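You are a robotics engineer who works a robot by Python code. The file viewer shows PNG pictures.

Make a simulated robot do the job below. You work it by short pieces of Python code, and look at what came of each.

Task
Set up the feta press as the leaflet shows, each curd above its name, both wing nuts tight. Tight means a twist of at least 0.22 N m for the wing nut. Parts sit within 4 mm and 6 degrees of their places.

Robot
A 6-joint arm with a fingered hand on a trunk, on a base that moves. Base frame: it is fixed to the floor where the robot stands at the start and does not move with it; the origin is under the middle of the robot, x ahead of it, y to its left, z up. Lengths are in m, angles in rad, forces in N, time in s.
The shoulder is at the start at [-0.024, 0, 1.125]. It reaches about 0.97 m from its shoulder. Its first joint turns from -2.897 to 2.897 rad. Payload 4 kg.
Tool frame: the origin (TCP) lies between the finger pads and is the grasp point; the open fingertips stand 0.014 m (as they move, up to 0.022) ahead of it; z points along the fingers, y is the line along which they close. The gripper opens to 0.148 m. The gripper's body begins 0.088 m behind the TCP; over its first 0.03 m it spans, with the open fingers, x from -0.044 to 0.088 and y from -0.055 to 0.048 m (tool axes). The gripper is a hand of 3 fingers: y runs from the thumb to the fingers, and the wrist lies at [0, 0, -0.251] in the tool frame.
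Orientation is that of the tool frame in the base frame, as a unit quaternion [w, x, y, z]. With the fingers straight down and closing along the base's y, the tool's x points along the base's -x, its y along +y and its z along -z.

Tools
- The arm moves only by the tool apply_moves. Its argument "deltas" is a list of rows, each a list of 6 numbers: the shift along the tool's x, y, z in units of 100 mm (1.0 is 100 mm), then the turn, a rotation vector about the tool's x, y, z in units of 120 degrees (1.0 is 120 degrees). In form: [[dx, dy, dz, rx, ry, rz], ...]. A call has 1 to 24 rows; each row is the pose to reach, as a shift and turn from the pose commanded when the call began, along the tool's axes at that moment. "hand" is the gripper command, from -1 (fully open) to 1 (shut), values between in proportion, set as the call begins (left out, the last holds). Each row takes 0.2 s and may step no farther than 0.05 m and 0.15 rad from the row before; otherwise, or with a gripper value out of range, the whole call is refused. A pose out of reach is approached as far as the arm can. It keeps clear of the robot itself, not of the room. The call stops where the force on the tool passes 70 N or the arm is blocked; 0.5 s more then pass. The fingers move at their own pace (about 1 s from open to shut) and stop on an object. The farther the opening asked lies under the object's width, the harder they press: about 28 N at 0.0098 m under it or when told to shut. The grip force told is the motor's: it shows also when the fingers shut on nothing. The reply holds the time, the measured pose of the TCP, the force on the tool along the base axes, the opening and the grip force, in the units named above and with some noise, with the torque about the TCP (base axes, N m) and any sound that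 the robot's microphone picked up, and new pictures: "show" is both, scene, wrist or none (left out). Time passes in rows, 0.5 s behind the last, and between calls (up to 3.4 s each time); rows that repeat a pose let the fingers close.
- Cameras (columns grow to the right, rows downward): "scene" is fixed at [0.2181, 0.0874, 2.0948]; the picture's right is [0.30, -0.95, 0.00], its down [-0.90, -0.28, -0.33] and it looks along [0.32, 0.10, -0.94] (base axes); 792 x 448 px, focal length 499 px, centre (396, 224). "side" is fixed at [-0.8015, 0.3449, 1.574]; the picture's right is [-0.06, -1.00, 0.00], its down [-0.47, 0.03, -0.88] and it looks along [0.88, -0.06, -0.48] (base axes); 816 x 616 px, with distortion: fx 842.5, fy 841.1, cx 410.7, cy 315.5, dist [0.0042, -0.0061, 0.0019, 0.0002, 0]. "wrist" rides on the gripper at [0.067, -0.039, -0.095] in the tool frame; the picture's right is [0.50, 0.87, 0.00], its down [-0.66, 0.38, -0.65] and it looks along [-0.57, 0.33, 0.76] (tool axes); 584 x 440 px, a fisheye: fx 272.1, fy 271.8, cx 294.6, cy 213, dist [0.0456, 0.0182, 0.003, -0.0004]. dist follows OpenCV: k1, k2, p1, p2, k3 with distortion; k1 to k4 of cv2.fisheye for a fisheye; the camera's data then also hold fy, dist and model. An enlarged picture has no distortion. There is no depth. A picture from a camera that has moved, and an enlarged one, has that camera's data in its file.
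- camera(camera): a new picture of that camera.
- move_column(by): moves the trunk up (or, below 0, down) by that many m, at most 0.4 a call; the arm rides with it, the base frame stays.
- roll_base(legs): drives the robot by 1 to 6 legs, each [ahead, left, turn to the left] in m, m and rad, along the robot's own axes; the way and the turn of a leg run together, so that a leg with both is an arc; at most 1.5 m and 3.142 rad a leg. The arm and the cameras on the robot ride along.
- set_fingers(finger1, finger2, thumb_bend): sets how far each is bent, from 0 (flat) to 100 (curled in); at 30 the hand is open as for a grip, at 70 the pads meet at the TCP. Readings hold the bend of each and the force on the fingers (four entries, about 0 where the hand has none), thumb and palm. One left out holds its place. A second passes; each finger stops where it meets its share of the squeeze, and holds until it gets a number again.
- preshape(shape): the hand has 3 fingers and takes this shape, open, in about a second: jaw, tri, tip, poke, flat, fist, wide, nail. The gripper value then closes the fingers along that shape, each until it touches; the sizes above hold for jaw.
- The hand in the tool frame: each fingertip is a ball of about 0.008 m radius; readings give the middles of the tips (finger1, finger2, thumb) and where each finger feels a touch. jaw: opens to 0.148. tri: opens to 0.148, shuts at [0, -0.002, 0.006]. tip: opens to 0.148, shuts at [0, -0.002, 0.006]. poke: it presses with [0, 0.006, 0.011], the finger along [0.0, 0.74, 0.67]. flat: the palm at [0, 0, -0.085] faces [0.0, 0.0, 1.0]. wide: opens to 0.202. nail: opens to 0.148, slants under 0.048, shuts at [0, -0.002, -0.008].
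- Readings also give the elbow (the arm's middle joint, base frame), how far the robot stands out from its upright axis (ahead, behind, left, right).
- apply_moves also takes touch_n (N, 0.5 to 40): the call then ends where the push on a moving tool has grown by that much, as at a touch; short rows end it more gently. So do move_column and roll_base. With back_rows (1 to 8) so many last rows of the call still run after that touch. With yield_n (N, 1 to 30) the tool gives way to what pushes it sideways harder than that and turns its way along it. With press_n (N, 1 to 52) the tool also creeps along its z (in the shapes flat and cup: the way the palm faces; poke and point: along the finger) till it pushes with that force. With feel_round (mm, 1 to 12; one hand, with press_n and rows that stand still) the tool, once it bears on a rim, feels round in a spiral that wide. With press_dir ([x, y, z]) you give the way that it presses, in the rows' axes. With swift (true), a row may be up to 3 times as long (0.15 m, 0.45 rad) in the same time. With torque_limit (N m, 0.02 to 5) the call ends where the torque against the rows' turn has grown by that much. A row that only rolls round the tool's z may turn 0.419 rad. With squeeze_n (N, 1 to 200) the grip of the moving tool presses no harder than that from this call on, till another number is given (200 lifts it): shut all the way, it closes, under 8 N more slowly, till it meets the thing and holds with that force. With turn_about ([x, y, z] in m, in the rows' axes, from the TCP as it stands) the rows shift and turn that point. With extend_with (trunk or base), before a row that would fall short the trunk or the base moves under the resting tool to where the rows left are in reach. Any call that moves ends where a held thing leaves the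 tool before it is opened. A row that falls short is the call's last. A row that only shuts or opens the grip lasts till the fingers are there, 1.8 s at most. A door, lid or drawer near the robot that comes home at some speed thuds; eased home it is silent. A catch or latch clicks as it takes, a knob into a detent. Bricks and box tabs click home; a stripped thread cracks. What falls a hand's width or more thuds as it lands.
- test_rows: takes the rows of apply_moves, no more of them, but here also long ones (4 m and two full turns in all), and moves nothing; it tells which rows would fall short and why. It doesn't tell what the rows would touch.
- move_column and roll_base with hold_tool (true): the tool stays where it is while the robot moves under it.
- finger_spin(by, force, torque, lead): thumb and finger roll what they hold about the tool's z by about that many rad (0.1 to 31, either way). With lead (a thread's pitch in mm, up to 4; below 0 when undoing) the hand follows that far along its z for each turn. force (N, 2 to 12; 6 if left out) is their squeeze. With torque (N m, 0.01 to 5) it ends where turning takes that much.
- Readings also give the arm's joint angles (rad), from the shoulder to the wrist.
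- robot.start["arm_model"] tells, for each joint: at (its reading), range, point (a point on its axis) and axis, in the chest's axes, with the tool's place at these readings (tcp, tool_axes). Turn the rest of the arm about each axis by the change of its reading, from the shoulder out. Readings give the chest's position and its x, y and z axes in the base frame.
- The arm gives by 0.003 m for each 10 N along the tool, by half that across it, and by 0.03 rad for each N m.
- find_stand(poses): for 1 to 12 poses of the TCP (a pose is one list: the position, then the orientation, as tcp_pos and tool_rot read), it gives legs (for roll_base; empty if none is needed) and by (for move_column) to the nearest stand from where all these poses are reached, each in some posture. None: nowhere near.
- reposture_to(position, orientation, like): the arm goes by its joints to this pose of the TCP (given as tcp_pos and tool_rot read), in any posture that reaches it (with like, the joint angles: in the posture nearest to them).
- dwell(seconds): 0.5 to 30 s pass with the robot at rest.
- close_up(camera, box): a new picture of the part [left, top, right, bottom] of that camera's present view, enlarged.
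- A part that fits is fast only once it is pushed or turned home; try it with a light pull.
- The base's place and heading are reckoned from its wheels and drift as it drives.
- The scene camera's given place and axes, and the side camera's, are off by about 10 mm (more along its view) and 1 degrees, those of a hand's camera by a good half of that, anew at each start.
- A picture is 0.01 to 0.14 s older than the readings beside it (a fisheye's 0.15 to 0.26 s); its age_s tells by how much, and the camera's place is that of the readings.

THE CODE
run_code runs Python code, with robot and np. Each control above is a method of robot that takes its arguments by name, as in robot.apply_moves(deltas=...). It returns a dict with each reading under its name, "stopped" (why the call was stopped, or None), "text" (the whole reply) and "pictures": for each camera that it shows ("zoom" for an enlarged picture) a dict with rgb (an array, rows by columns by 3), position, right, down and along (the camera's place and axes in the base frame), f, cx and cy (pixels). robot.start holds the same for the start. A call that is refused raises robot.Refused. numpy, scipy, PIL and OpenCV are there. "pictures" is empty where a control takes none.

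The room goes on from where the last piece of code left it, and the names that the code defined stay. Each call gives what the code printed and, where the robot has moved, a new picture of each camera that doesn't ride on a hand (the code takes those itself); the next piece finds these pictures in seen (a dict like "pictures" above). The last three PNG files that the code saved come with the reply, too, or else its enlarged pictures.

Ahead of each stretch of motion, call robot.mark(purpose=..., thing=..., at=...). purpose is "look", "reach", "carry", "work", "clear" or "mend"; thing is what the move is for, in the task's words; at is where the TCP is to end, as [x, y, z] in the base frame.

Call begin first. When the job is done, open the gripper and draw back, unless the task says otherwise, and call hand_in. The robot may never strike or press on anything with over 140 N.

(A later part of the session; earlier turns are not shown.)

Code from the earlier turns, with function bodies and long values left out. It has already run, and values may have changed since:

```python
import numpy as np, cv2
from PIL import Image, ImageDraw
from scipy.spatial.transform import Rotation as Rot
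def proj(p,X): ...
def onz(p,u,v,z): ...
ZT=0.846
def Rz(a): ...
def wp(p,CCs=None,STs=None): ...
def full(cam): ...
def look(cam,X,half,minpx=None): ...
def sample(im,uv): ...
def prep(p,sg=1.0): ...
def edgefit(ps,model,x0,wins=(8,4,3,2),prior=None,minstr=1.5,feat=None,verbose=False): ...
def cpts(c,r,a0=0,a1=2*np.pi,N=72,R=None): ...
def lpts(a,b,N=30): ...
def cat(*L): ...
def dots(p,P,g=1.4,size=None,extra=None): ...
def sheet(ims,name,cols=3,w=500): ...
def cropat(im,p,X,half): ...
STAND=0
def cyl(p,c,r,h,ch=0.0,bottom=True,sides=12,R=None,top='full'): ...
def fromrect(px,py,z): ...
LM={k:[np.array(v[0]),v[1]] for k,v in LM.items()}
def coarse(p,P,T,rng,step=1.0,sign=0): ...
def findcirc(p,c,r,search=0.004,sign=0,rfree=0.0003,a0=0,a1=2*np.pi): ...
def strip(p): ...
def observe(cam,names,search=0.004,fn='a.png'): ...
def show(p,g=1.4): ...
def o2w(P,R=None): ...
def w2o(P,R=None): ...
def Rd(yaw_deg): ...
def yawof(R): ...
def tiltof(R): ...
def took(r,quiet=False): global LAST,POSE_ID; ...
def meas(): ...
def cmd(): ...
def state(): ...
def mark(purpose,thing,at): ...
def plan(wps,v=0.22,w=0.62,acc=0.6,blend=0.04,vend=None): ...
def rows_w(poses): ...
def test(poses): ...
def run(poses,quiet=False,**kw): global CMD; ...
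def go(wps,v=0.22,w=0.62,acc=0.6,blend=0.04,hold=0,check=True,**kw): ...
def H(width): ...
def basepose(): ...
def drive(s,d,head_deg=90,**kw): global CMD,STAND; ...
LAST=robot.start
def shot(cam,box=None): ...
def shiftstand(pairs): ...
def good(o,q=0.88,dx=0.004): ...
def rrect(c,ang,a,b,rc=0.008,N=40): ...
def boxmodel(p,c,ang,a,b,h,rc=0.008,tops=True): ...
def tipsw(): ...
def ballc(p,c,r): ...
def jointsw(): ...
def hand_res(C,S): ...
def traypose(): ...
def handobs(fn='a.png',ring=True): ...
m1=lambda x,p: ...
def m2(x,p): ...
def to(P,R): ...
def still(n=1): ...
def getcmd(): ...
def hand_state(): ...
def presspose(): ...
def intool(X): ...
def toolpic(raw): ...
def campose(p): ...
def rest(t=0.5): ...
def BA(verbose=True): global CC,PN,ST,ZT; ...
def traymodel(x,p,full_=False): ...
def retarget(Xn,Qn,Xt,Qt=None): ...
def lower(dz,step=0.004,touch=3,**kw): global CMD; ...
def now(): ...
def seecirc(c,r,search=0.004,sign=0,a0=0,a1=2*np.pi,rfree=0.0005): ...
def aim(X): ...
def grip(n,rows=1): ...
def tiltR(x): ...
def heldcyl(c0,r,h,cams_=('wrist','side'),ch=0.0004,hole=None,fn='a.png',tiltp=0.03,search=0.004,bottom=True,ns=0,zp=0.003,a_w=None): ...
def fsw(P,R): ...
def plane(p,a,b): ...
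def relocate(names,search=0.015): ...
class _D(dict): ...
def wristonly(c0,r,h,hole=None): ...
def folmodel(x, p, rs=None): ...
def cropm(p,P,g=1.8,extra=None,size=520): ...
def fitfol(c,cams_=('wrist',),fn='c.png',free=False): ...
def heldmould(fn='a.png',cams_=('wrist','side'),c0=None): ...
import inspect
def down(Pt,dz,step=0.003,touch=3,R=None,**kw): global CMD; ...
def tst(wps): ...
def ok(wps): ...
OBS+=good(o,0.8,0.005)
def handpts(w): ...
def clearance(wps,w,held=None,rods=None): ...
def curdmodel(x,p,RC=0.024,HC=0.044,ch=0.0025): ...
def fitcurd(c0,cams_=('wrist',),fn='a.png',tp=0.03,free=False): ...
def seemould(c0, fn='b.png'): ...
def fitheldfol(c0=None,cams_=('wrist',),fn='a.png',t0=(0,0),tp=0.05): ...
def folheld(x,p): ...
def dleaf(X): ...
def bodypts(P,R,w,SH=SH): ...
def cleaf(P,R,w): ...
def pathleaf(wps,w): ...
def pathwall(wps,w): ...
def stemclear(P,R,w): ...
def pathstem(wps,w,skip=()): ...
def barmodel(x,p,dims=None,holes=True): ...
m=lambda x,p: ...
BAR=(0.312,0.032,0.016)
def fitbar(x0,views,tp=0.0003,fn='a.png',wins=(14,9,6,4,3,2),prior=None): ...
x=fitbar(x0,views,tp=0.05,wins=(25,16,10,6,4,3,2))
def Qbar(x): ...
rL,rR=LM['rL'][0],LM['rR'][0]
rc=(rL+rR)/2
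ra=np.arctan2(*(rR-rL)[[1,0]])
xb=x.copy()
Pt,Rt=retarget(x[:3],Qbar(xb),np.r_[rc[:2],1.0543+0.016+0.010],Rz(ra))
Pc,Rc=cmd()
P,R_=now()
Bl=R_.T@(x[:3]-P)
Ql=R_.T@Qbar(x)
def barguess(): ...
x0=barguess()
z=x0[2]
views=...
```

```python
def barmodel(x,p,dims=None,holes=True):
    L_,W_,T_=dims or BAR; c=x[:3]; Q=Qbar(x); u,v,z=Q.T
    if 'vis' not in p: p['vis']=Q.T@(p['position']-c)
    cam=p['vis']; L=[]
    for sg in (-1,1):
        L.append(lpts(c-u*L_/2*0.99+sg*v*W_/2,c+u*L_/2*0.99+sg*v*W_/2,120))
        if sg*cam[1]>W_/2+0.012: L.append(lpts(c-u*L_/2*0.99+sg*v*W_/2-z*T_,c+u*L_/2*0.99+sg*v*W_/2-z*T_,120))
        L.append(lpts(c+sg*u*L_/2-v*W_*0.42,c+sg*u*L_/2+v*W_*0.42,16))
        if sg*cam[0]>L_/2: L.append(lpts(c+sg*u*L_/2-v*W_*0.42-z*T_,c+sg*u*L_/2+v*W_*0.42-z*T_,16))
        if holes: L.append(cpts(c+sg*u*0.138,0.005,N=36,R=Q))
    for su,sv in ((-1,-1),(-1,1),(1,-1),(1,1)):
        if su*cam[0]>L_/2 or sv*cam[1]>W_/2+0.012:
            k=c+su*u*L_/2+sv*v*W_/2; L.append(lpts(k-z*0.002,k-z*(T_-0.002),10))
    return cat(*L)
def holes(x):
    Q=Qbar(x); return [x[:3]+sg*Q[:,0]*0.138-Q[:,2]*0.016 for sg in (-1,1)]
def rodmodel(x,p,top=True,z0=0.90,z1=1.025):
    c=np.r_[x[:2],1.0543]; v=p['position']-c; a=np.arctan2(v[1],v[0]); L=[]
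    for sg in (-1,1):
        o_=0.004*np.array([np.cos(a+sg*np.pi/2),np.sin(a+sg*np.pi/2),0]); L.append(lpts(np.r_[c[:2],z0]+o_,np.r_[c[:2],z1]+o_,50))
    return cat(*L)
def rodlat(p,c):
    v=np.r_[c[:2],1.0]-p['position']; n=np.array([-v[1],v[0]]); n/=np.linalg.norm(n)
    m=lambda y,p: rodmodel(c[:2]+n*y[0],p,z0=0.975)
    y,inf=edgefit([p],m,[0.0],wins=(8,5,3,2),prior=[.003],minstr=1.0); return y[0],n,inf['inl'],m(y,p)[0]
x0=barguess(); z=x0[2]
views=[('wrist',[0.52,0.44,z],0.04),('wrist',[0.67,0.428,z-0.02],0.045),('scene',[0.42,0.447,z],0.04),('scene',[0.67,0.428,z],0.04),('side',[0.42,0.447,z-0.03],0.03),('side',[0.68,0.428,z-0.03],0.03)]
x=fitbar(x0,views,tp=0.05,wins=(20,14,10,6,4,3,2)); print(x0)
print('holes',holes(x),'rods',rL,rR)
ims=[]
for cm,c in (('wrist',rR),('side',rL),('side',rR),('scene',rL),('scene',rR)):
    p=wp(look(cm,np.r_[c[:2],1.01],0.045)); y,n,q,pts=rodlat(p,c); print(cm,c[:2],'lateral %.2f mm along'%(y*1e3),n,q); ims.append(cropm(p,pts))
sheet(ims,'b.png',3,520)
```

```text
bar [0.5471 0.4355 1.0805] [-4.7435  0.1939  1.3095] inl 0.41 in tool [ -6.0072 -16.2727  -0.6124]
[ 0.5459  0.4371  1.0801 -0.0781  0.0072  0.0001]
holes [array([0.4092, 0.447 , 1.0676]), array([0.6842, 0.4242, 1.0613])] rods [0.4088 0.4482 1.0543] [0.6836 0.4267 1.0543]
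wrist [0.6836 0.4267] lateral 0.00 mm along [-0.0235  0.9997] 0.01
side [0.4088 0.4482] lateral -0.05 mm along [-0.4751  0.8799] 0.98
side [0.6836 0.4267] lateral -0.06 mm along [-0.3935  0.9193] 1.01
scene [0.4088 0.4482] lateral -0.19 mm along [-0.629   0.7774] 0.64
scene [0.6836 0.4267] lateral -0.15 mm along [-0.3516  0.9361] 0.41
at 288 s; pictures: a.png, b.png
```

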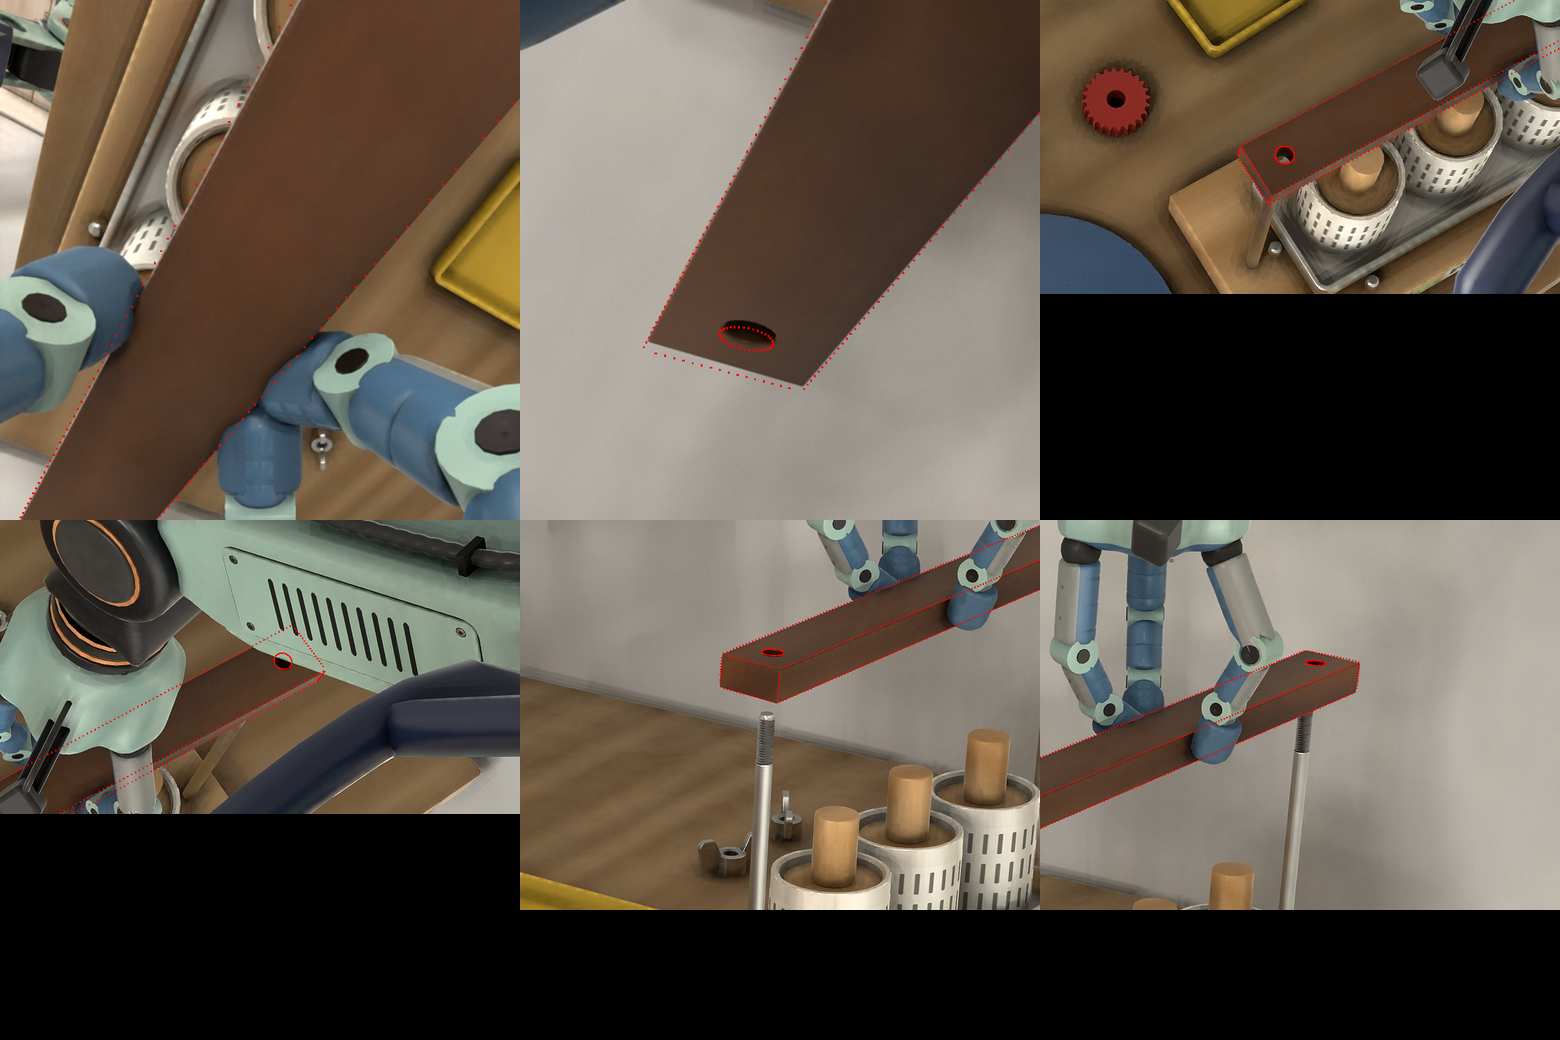

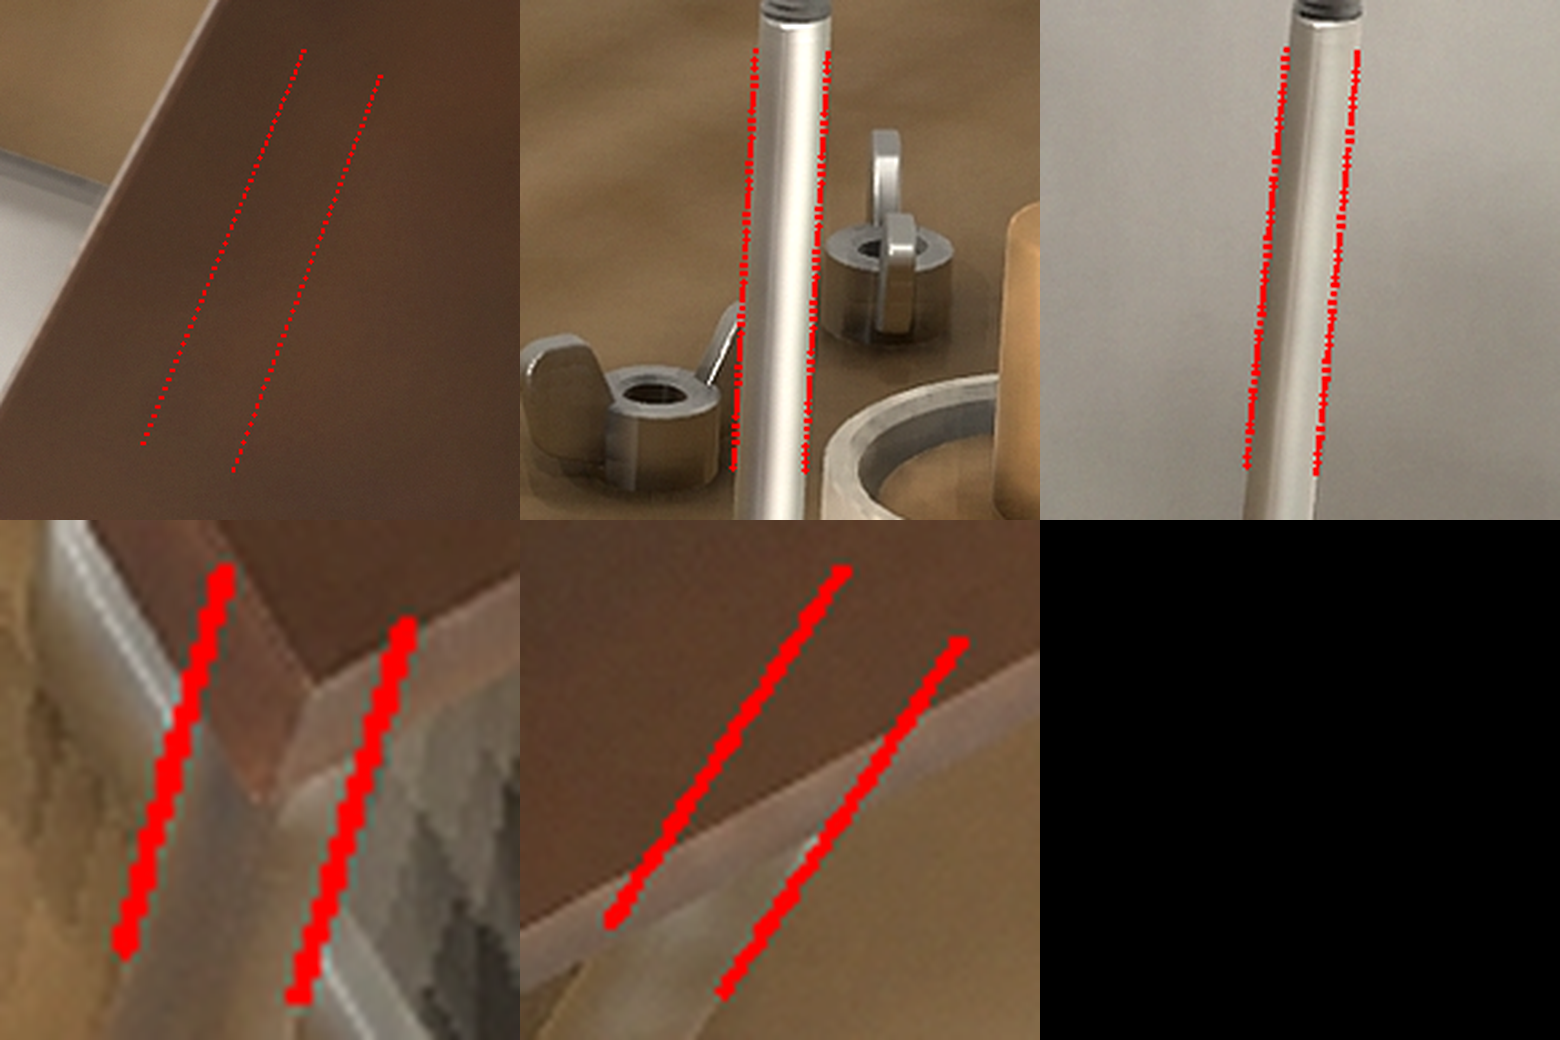

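```python
def barfix(x0,wins=(10,6,4,3,2)):
    z=x0[2]
    views=[('scene',[0.42,0.447,z],0.04),('scene',[0.67,0.428,z],0.04),('side',[0.42,0.447,z-0.02],0.03),('side',[0.68,0.428,z-0.02],0.03)]
    x=fitbar(x0,views,tp=0.05,wins=wins); hs=holes(x)
    print('hole errors mm',np.round((hs[0]-rL)*1e3,1),np.round((hs[1]-rR)*1e3,1)); return x
x=barfix(x)
Pt,Rt=retarget(x[:3],Qbar(x),np.r_[rc[:2],1.0543+0.016+0.003],Rz(ra)); Pc,Rc=cmd(); print(Pt-Pc,yawof(Rt),tiltof(Rt))
P,R_=now(); Bl=R_.T@(x[:3]-P); Ql=R_.T@Qbar(x)
run([(np.r_[Pt[:2],(Pt[2]+Pc[2])/2],Rt),(Pt,Rt)])
x=barfix(barguess()); hand_state()
```

```text
bar [0.547  0.4354 1.0805] [-4.7501  0.2365  1.2997] inl 0.50 in tool [ -5.9428 -16.4025  -0.6344]
hole errors mm [ 0.3 -1.3 13.3] [ 0.6 -2.6  7.1]
[-0.0008  0.002  -0.0074] 88.46662893107535 [ 1.403 -1.745]
t288 tcp [0.5403 0.4543 1.0726] yaw 88.6 tilt [ 1.4 -1.8] F [ 0.1 -0.4 -1.1] M [-0.   -0.01  0.01] w 0.0334 grip 13.8 q [-0.15 -0.15  2.23 -0.05  0.96  0.21]  
bar [0.5457 0.4379 1.0727] [-4.4202 -0.1889 -0.0471] inl 0.49 in tool [ -4.1905 -15.4439   0.7343]
hole errors mm [-0.7  0.3  2.3] [-0.2  0.6  2.5]
tips [[0.0008, 0.0063, 0.0035], [-0.0121, 0.0057, 0.0022], [0.0, -0.0361, 0.0055]] forces [14.0, 7.1, 0.0, 0.0, 18.0, 0.1] touch [[0.0012, 0.0012, 0.0043], [-0.0092, 0.001, 0.0048], [0.0004, -0.0316, 0.0057]]
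at 288 s; pictures: scene, side, a.png
```

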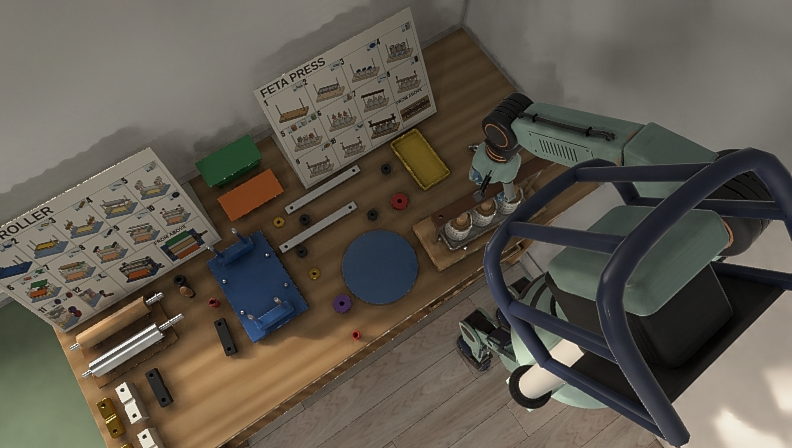

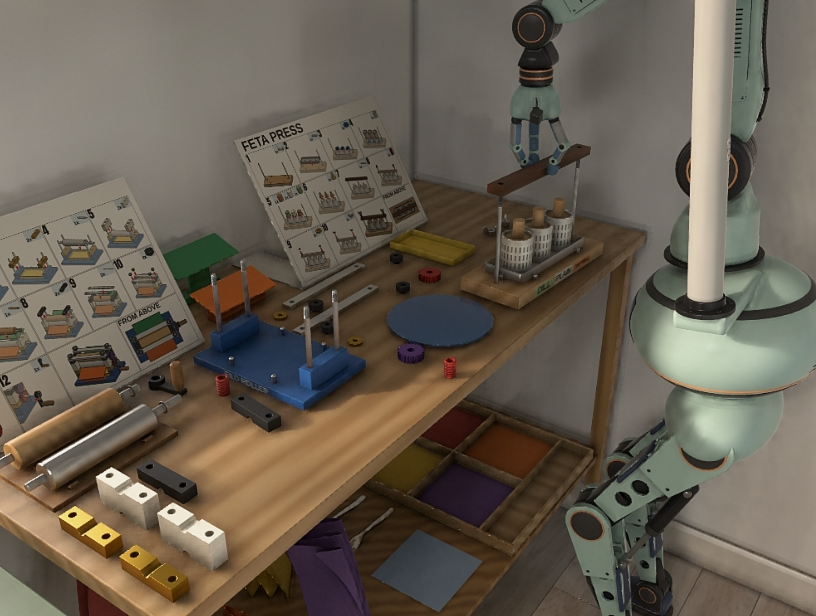

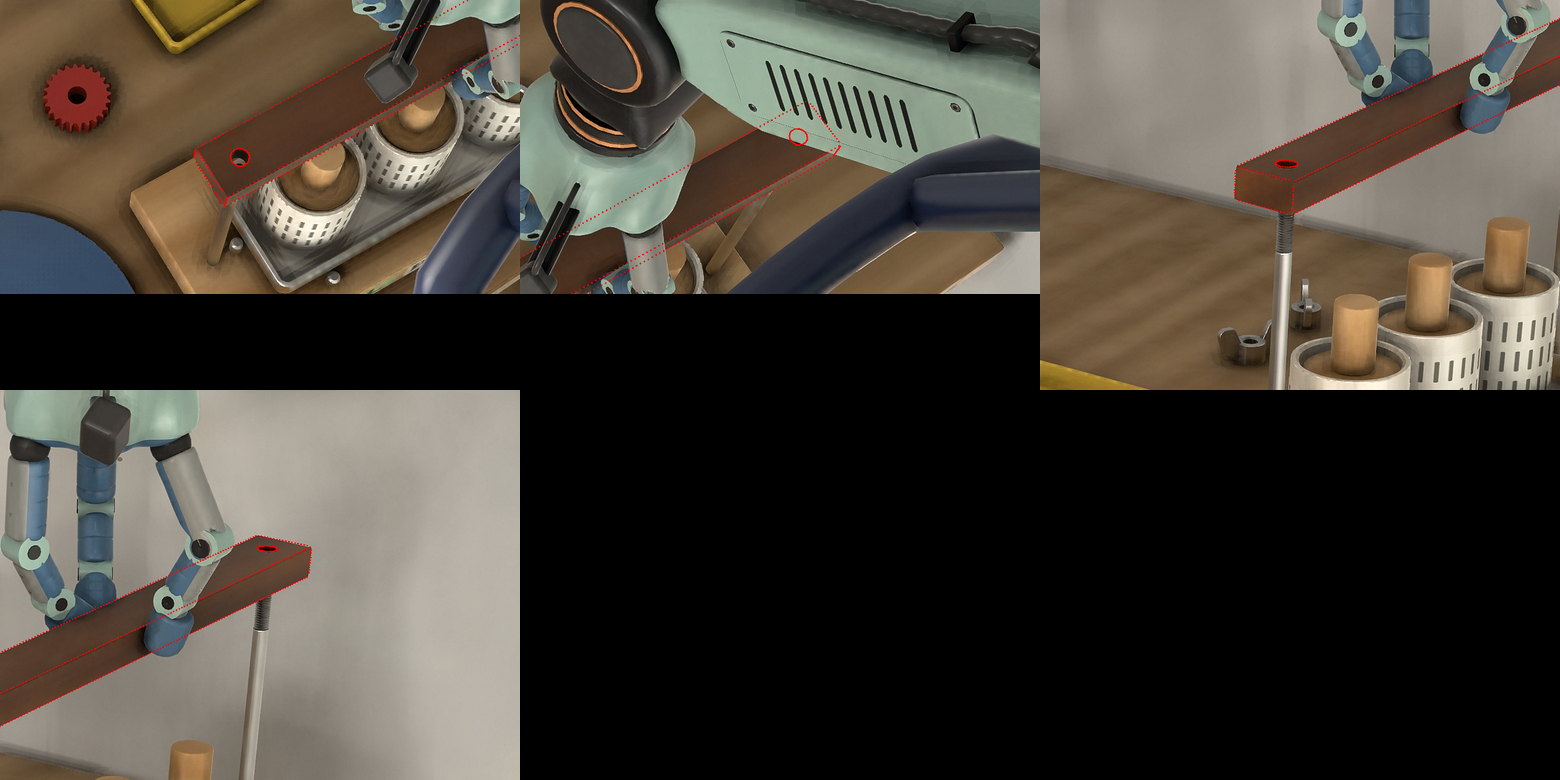

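```python
x=barfix(x); hs=holes(x); e=(hs[0]-rL+hs[1]-rR)/2
Pc,Rc=cmd()
r=down(Pc-np.r_[e[:2],0],0.011,step=0.002,touch=2.5)
x=barfix(barguess(),wins=(16,10,6,4,3,2)); hand_state()
```

```text
bar [0.5457 0.4379 1.0727] [-4.4244 -0.223  -0.0566] inl 0.50 in tool [ -4.1981 -15.4501   0.7312]
hole errors mm [-0.7  0.3  2.3] [-0.2  0.5  2.6]
t290 tcp [0.5416 0.4521 1.0596] yaw 88.5 tilt [ 1.3 -2. ] F [-0.5 -0.8 -0.7] M [ 0.05 -0.03  0.01] w 0.0333 grip 14.2 q [-0.15 -0.13  2.25 -0.05  0.92  0.21]  
bar [0.5464 0.4378 1.0609] [-4.422  -0.4042 -0.3847] inl 0.50 in tool [ -5.807  -16.2651  -0.1671]
hole errors mm [  0.1   0.1 -10.3] [ 0.6  0.3 -8.5]
tips [[0.0008, 0.0063, 0.0035], [-0.0121, 0.0057, 0.0022], [0.0, -0.0361, 0.0055]] forces [13.1, 7.3, 0.1, 0.0, 17.5, 0.0] touch [[0.0007, -0.0002, 0.0046], [-0.0098, 0.0009, 0.0051], [0.0004, -0.0309, 0.0059]]
at 290 s; pictures: scene, side, a.png
```

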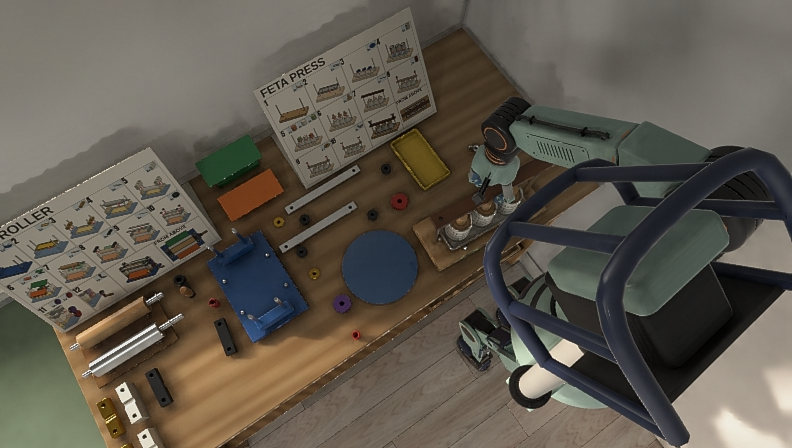

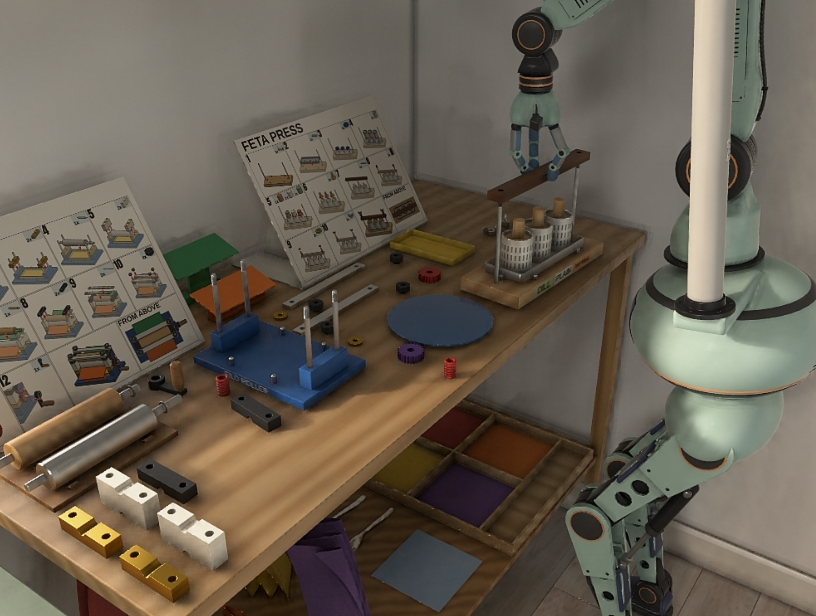

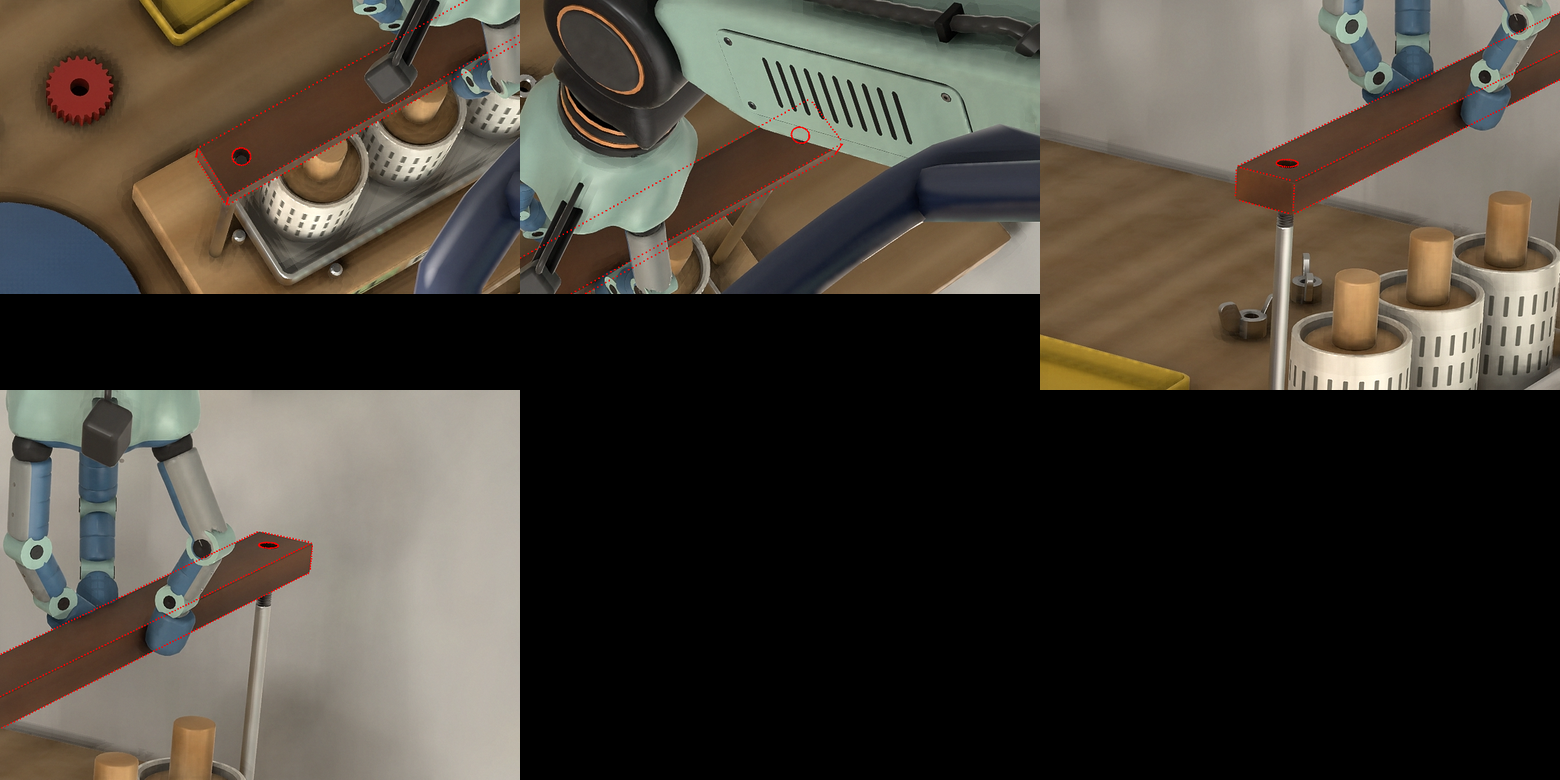

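```python
Pc,Rc=cmd()
r=down(Pc,0.065,step=0.005,touch=3)
x=barfix(barguess(),wins=(16,10,6,4,3,2)); hand_state()
show(look('side',[0.546,0.438,0.985],0.09)).save('c.png')
```

```text
t293 tcp [0.5405 0.4519 0.9989] yaw 88.5 tilt [ 1.3 -2. ] F [ 0.2  0.3 -0.4] M [ 0.03 -0.   -0.03] w 0.0335 grip 14.1 q [-0.14 -0.01  2.34 -0.06  0.72  0.22] STOP: stopped in row 13: the force on the tool changed by as much as was asked; the commanded pose now lies on the row's line, as far along as the tool got 
bar [0.5466 0.4379 0.9993] [-4.5346 -0.0077 -0.0332] inl 0.46 in tool [ -5.068  -14.9906   0.196 ]
hole errors mm [  0.2   0.6 -71.1] [  0.6   0.3 -71. ]
tips [[0.0008, 0.0063, 0.0035], [-0.0121, 0.0057, 0.0022], [0.0, -0.0361, 0.0055]] forces [13.7, 7.1, 0.0, 0.0, 18.0, 0.0] touch [[0.0013, 0.0005, 0.0057], [-0.0103, 0.0009, 0.0044], [-0.0004, -0.0307, 0.0058]]
at 293 s; pictures: scene, side, a.png, c.png
```

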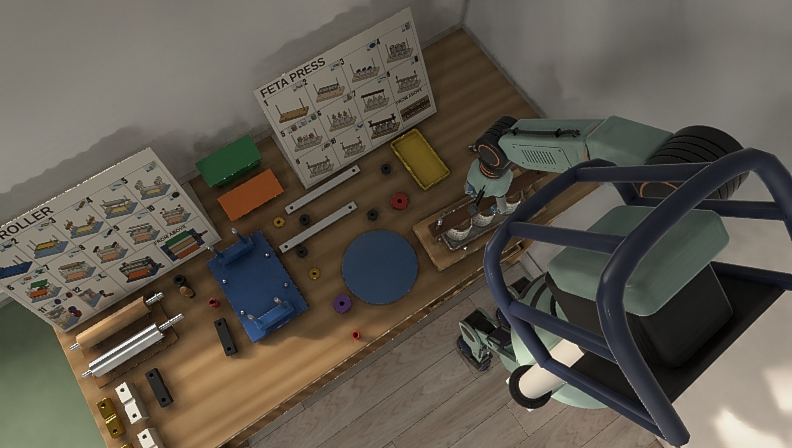

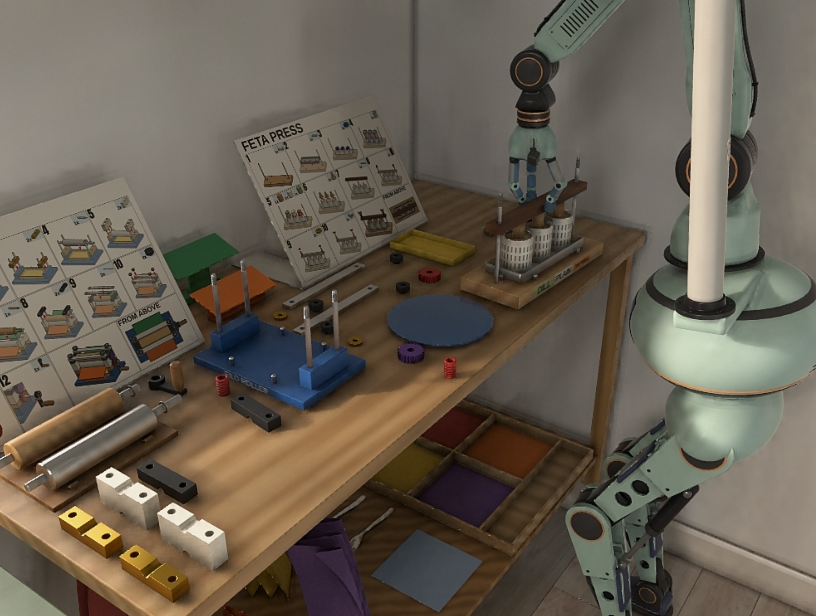

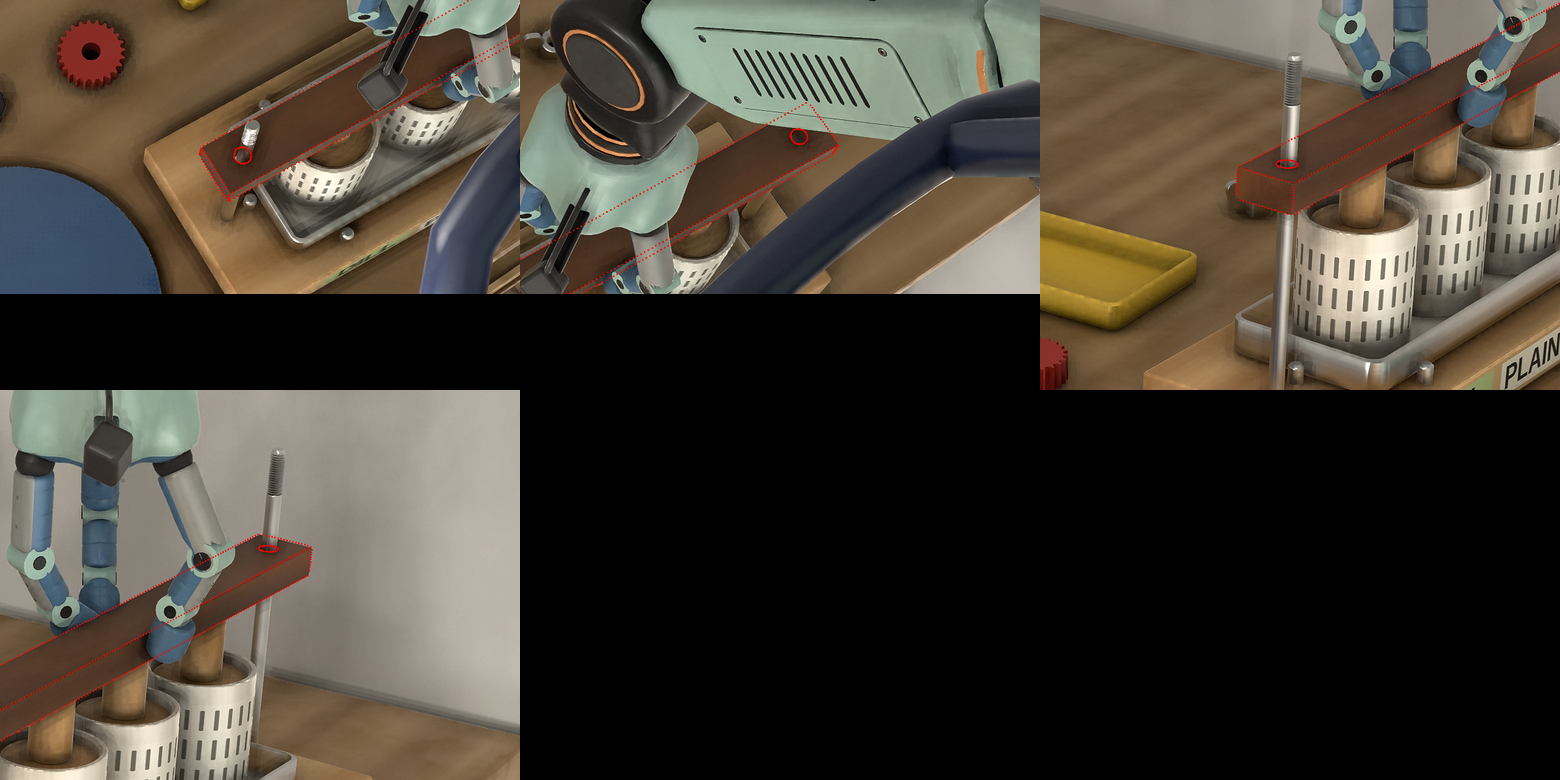

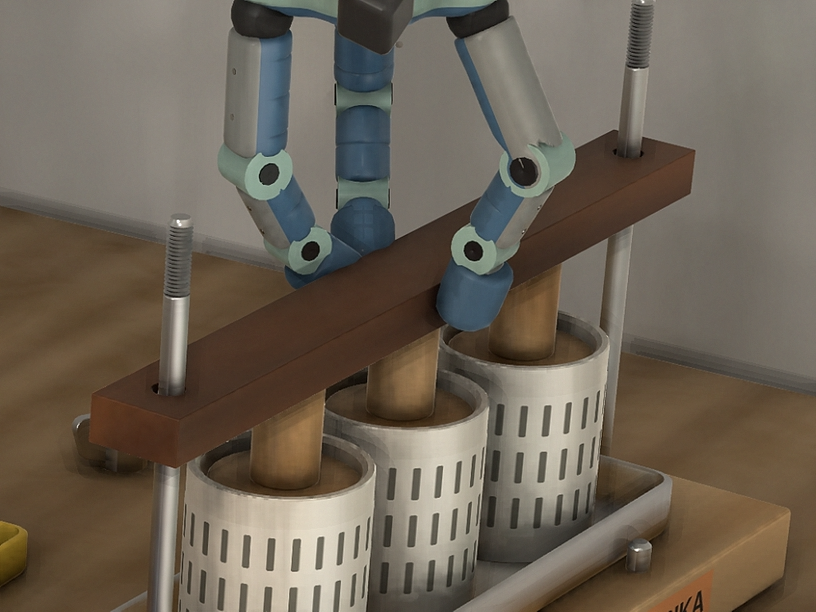

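```python
Pc,Rc=cmd()
mark('clear','bar',Pc+[0,0,0.11])
run(still(1),hand=H(0.072))
go([(Pc+[0,-0.002,0.03],Rc),(np.array([0.53,0.45,1.105]),Rd(110))],blend=0.02)
rest()
o=observe('wrist',['rL','rR','pFL','pFR','gR','nA','nB'],fn='a.png')
show(look('side',[0.546,0.438,0.985],0.09)).save('c.png')
print(basepose()); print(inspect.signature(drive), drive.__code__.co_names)
```

```text
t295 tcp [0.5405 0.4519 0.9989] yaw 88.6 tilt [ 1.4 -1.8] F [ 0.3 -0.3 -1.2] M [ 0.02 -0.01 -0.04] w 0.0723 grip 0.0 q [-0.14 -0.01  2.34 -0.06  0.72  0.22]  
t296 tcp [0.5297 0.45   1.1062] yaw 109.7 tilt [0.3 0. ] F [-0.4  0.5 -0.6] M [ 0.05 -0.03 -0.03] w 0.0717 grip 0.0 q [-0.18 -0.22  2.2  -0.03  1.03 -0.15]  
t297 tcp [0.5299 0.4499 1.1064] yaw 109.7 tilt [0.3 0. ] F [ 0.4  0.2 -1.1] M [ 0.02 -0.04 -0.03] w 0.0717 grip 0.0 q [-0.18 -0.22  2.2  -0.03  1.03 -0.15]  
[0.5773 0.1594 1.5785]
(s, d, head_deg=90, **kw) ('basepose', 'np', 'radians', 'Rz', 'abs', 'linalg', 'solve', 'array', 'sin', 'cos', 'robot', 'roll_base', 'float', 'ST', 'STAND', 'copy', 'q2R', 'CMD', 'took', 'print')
at 297 s; pictures: scene, side, a.png, c.png
```

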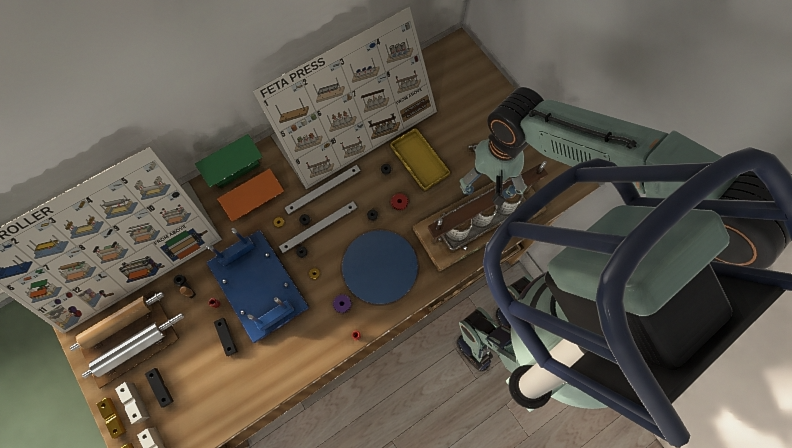

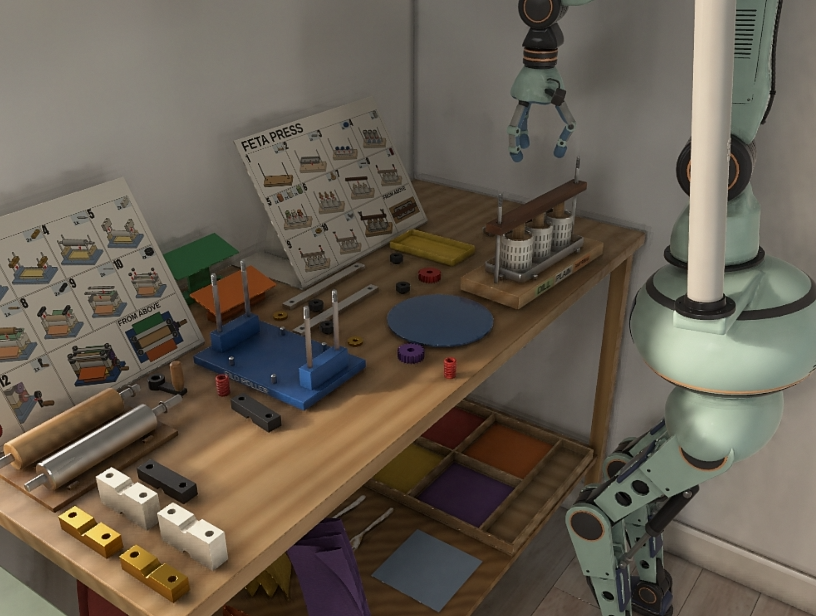

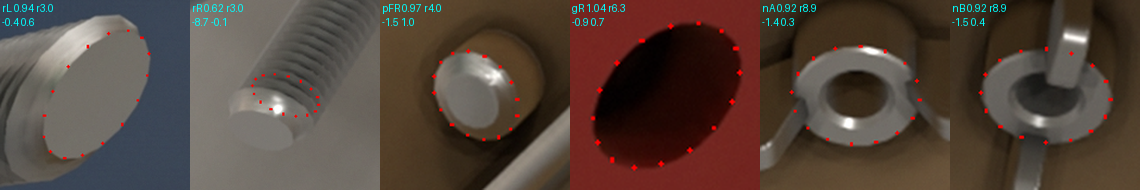

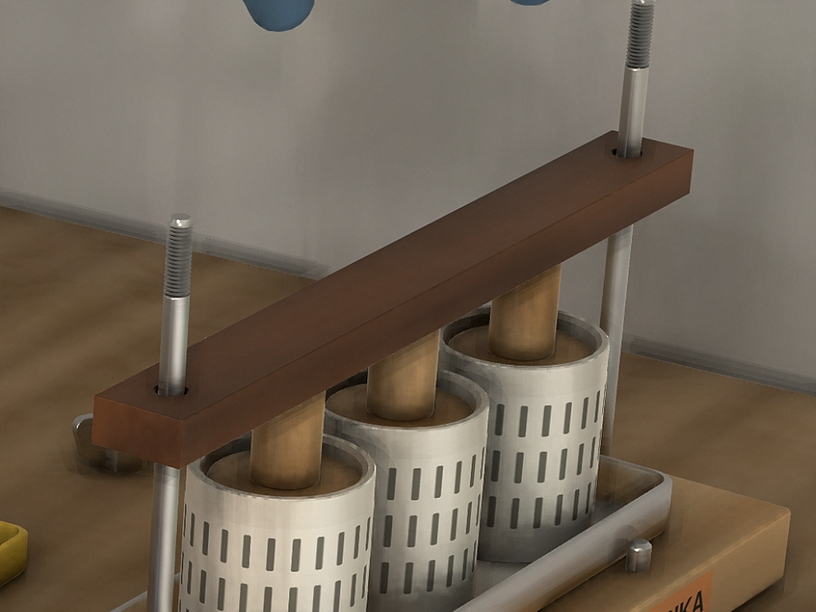

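```python
SP={}; ims=[]
for k,c,r_,h in (('s1',(0.128,0.37),0.010,0.032),('s2',(-0.115,0.63),0.010,0.032),('w2',LM['w2'][0][:2],0.013,0.006),('w1',LM['w1'][0][:2],0.013,0.006)):
    c0=np.r_[c,ZT+h]; ps=[wp(look(cm,c0-[0,0,h/2],0.03)) for cm in ('scene','side')]
    m=lambda x,p: cyl(p,np.r_[x[:2],ZT+x[3]],x[2],x[3],0.0003,True,8)
    p=ps[0]; x0=np.r_[c,r_,h]; ppm=p['f']/np.linalg.norm(c0-p['position']); sh,_=coarse(p,*m(x0,p),0.008*ppm,1); x0[:2]=onz(p,*(proj(p,c0)+sh),c0[2])[:2]
    x,inf=edgefit(ps,m,x0,wins=(8,5,3,2),prior=[.005,.005,.001,.003],minstr=1.0); SP[k]=x; print(k,x,inf['inl'])
    ims+=[cropat(dots(p,m(x,p)[0][::3],1.6),p,np.r_[x[:2],ZT+h/2],0.026).resize((390,390),Image.LANCZOS) for p in ps]
sheet(ims,'a.png',4,390)
show(look('scene',[-0.09,0.63,0.87],0.1),1.6).save('b.png'); show(look('scene',[0.12,0.66,0.87],0.1),1.6).save('c.png')
```

```text
s1 [0.1278 0.369  0.0098 0.0317] 0.6681034482758621
s2 [-0.1115  0.6253  0.009   0.0301] 0.5732758620689655
w2 [0.1242 0.556  0.0129 0.0055] 0.8577586206896551
w1 [0.1193 0.722  0.0129 0.0057] 0.853448275862069
at 297 s; pictures: a.png, b.png, c.png
```

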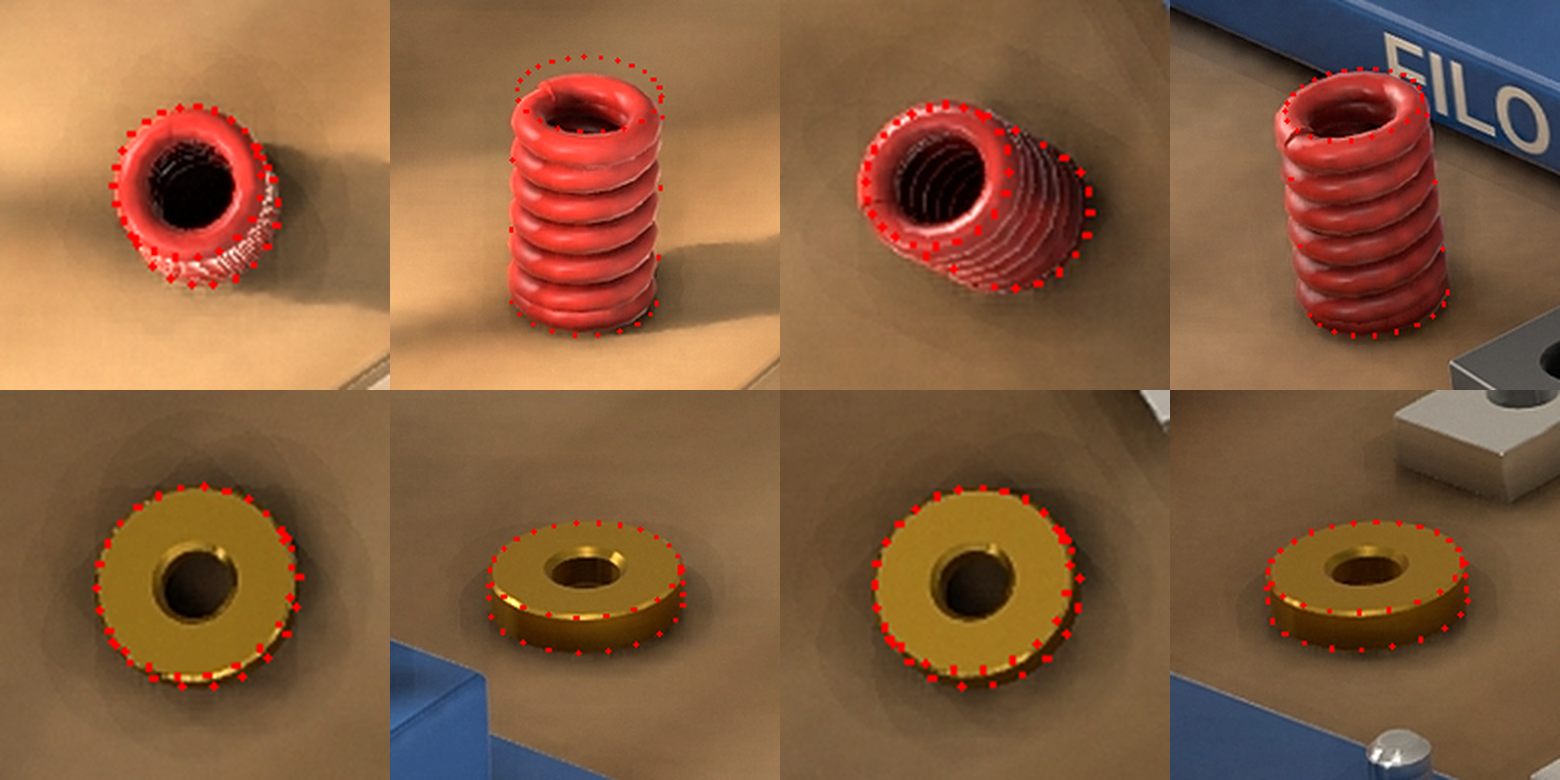

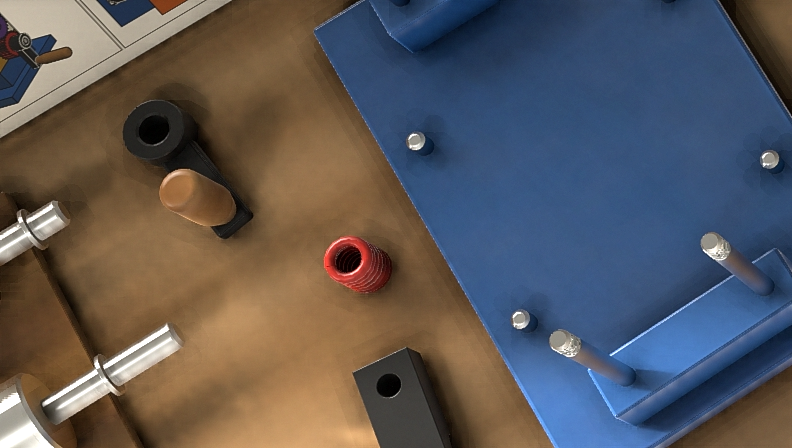

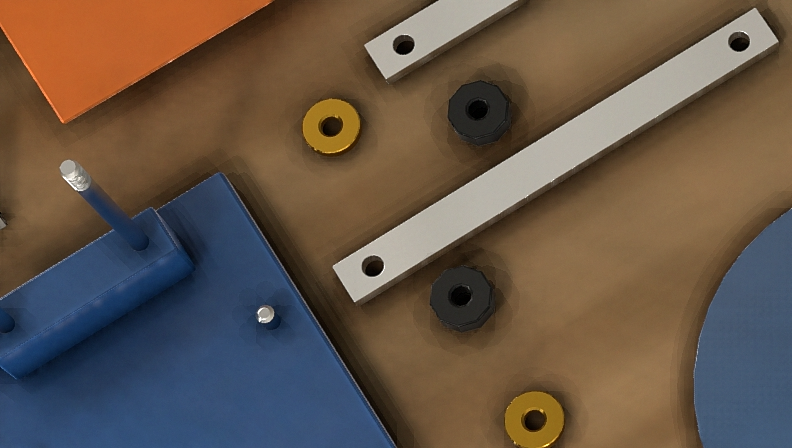

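```python
mark('reach','spring',[0.128,0.369,0.876])
drive(0.28,0.127,90)
rest(); CMD=getcmd()
print(basepose(),STAND,cmd()[0],now()[0])
g=relocate(['gP','w2','w1','gR','bk1','bk2','al1','al2','al3','al4','rL'],search=0.008)
OBS+=g; BA()
show(full('wrist'),1.4).save('c.png')
```

```text
t300 tcp [0.2338 0.4223 1.1065] yaw 109.3 tilt [ 0.2 -0. ] F [-0.4 -0.1 -0.1] M [-0.01  0.02 -0.01] w 0.0717 grip 0.1 q [-0.18 -0.22  2.2  -0.03  1.03 -0.15]  
base [0.2827 0.1298 1.5695]
t300 tcp [0.2332 0.4223 1.1065] yaw 109.3 tilt [ 0.2 -0. ] F [-0.7  0.6 -0.1] M [-0.01 -0.01  0.  ] w 0.0717 grip 0.2 q [-0.18 -0.22  2.2  -0.03  1.03 -0.15]  
[0.2824 0.1298 1.5695] 5 [0.2328 0.4202 1.1069] [0.2329 0.4219 1.1073]
using ['gP', 'w2', 'gR', 'bk1', 'al2', 'al3', 'al4']
stand turned -0.19 deg, shifted [-2.4715 -3.1169] res [0.4 0.2 0.4 0.5 0.2 0.2 0.4]
scene [ -2.   -1.9  31.2 -11.6  12.4   4.7] +- [1.9 1.9 1.3 1.3 1.4 1.4]
side [-1.4  3.2 13.3  2.6  1.4 -0.3] +- [2.1 1.3 1.9 0.6 1.4 1.2]
wrist [ 0.2 -1.3 16.6  4.  -5.7  7.1] +- [0.8 0.8 0.9 0.7 0.9 0.9]
stand 4 [ 0.007  -0.0056  0.0243]
stand 5 [ 0.0028 -0.0077  0.0212]
ZT 0.8495 +- 0.0007; median err 0.07 mm [('mC', 'wrist', 12, 0.7)]
  pose 67 [-0.   0.2 -0.2 -0.  -0.5 -0.4]
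  pose 93 [-0.2 -0.1 -0.   0.  -0.1 -0. ]
  pose 98 [ 0.2  0.8  0.2 -0.3 -0.4 -0. ]
  pose 115 [-0.2 -0.6 -0.1  0.3 -0.1  0.1]
  pose 204 [ 0.  -0.3  0.3  0.4  0.3  0.2]
at 301 s; pictures: scene, side, b.png, c.png
```

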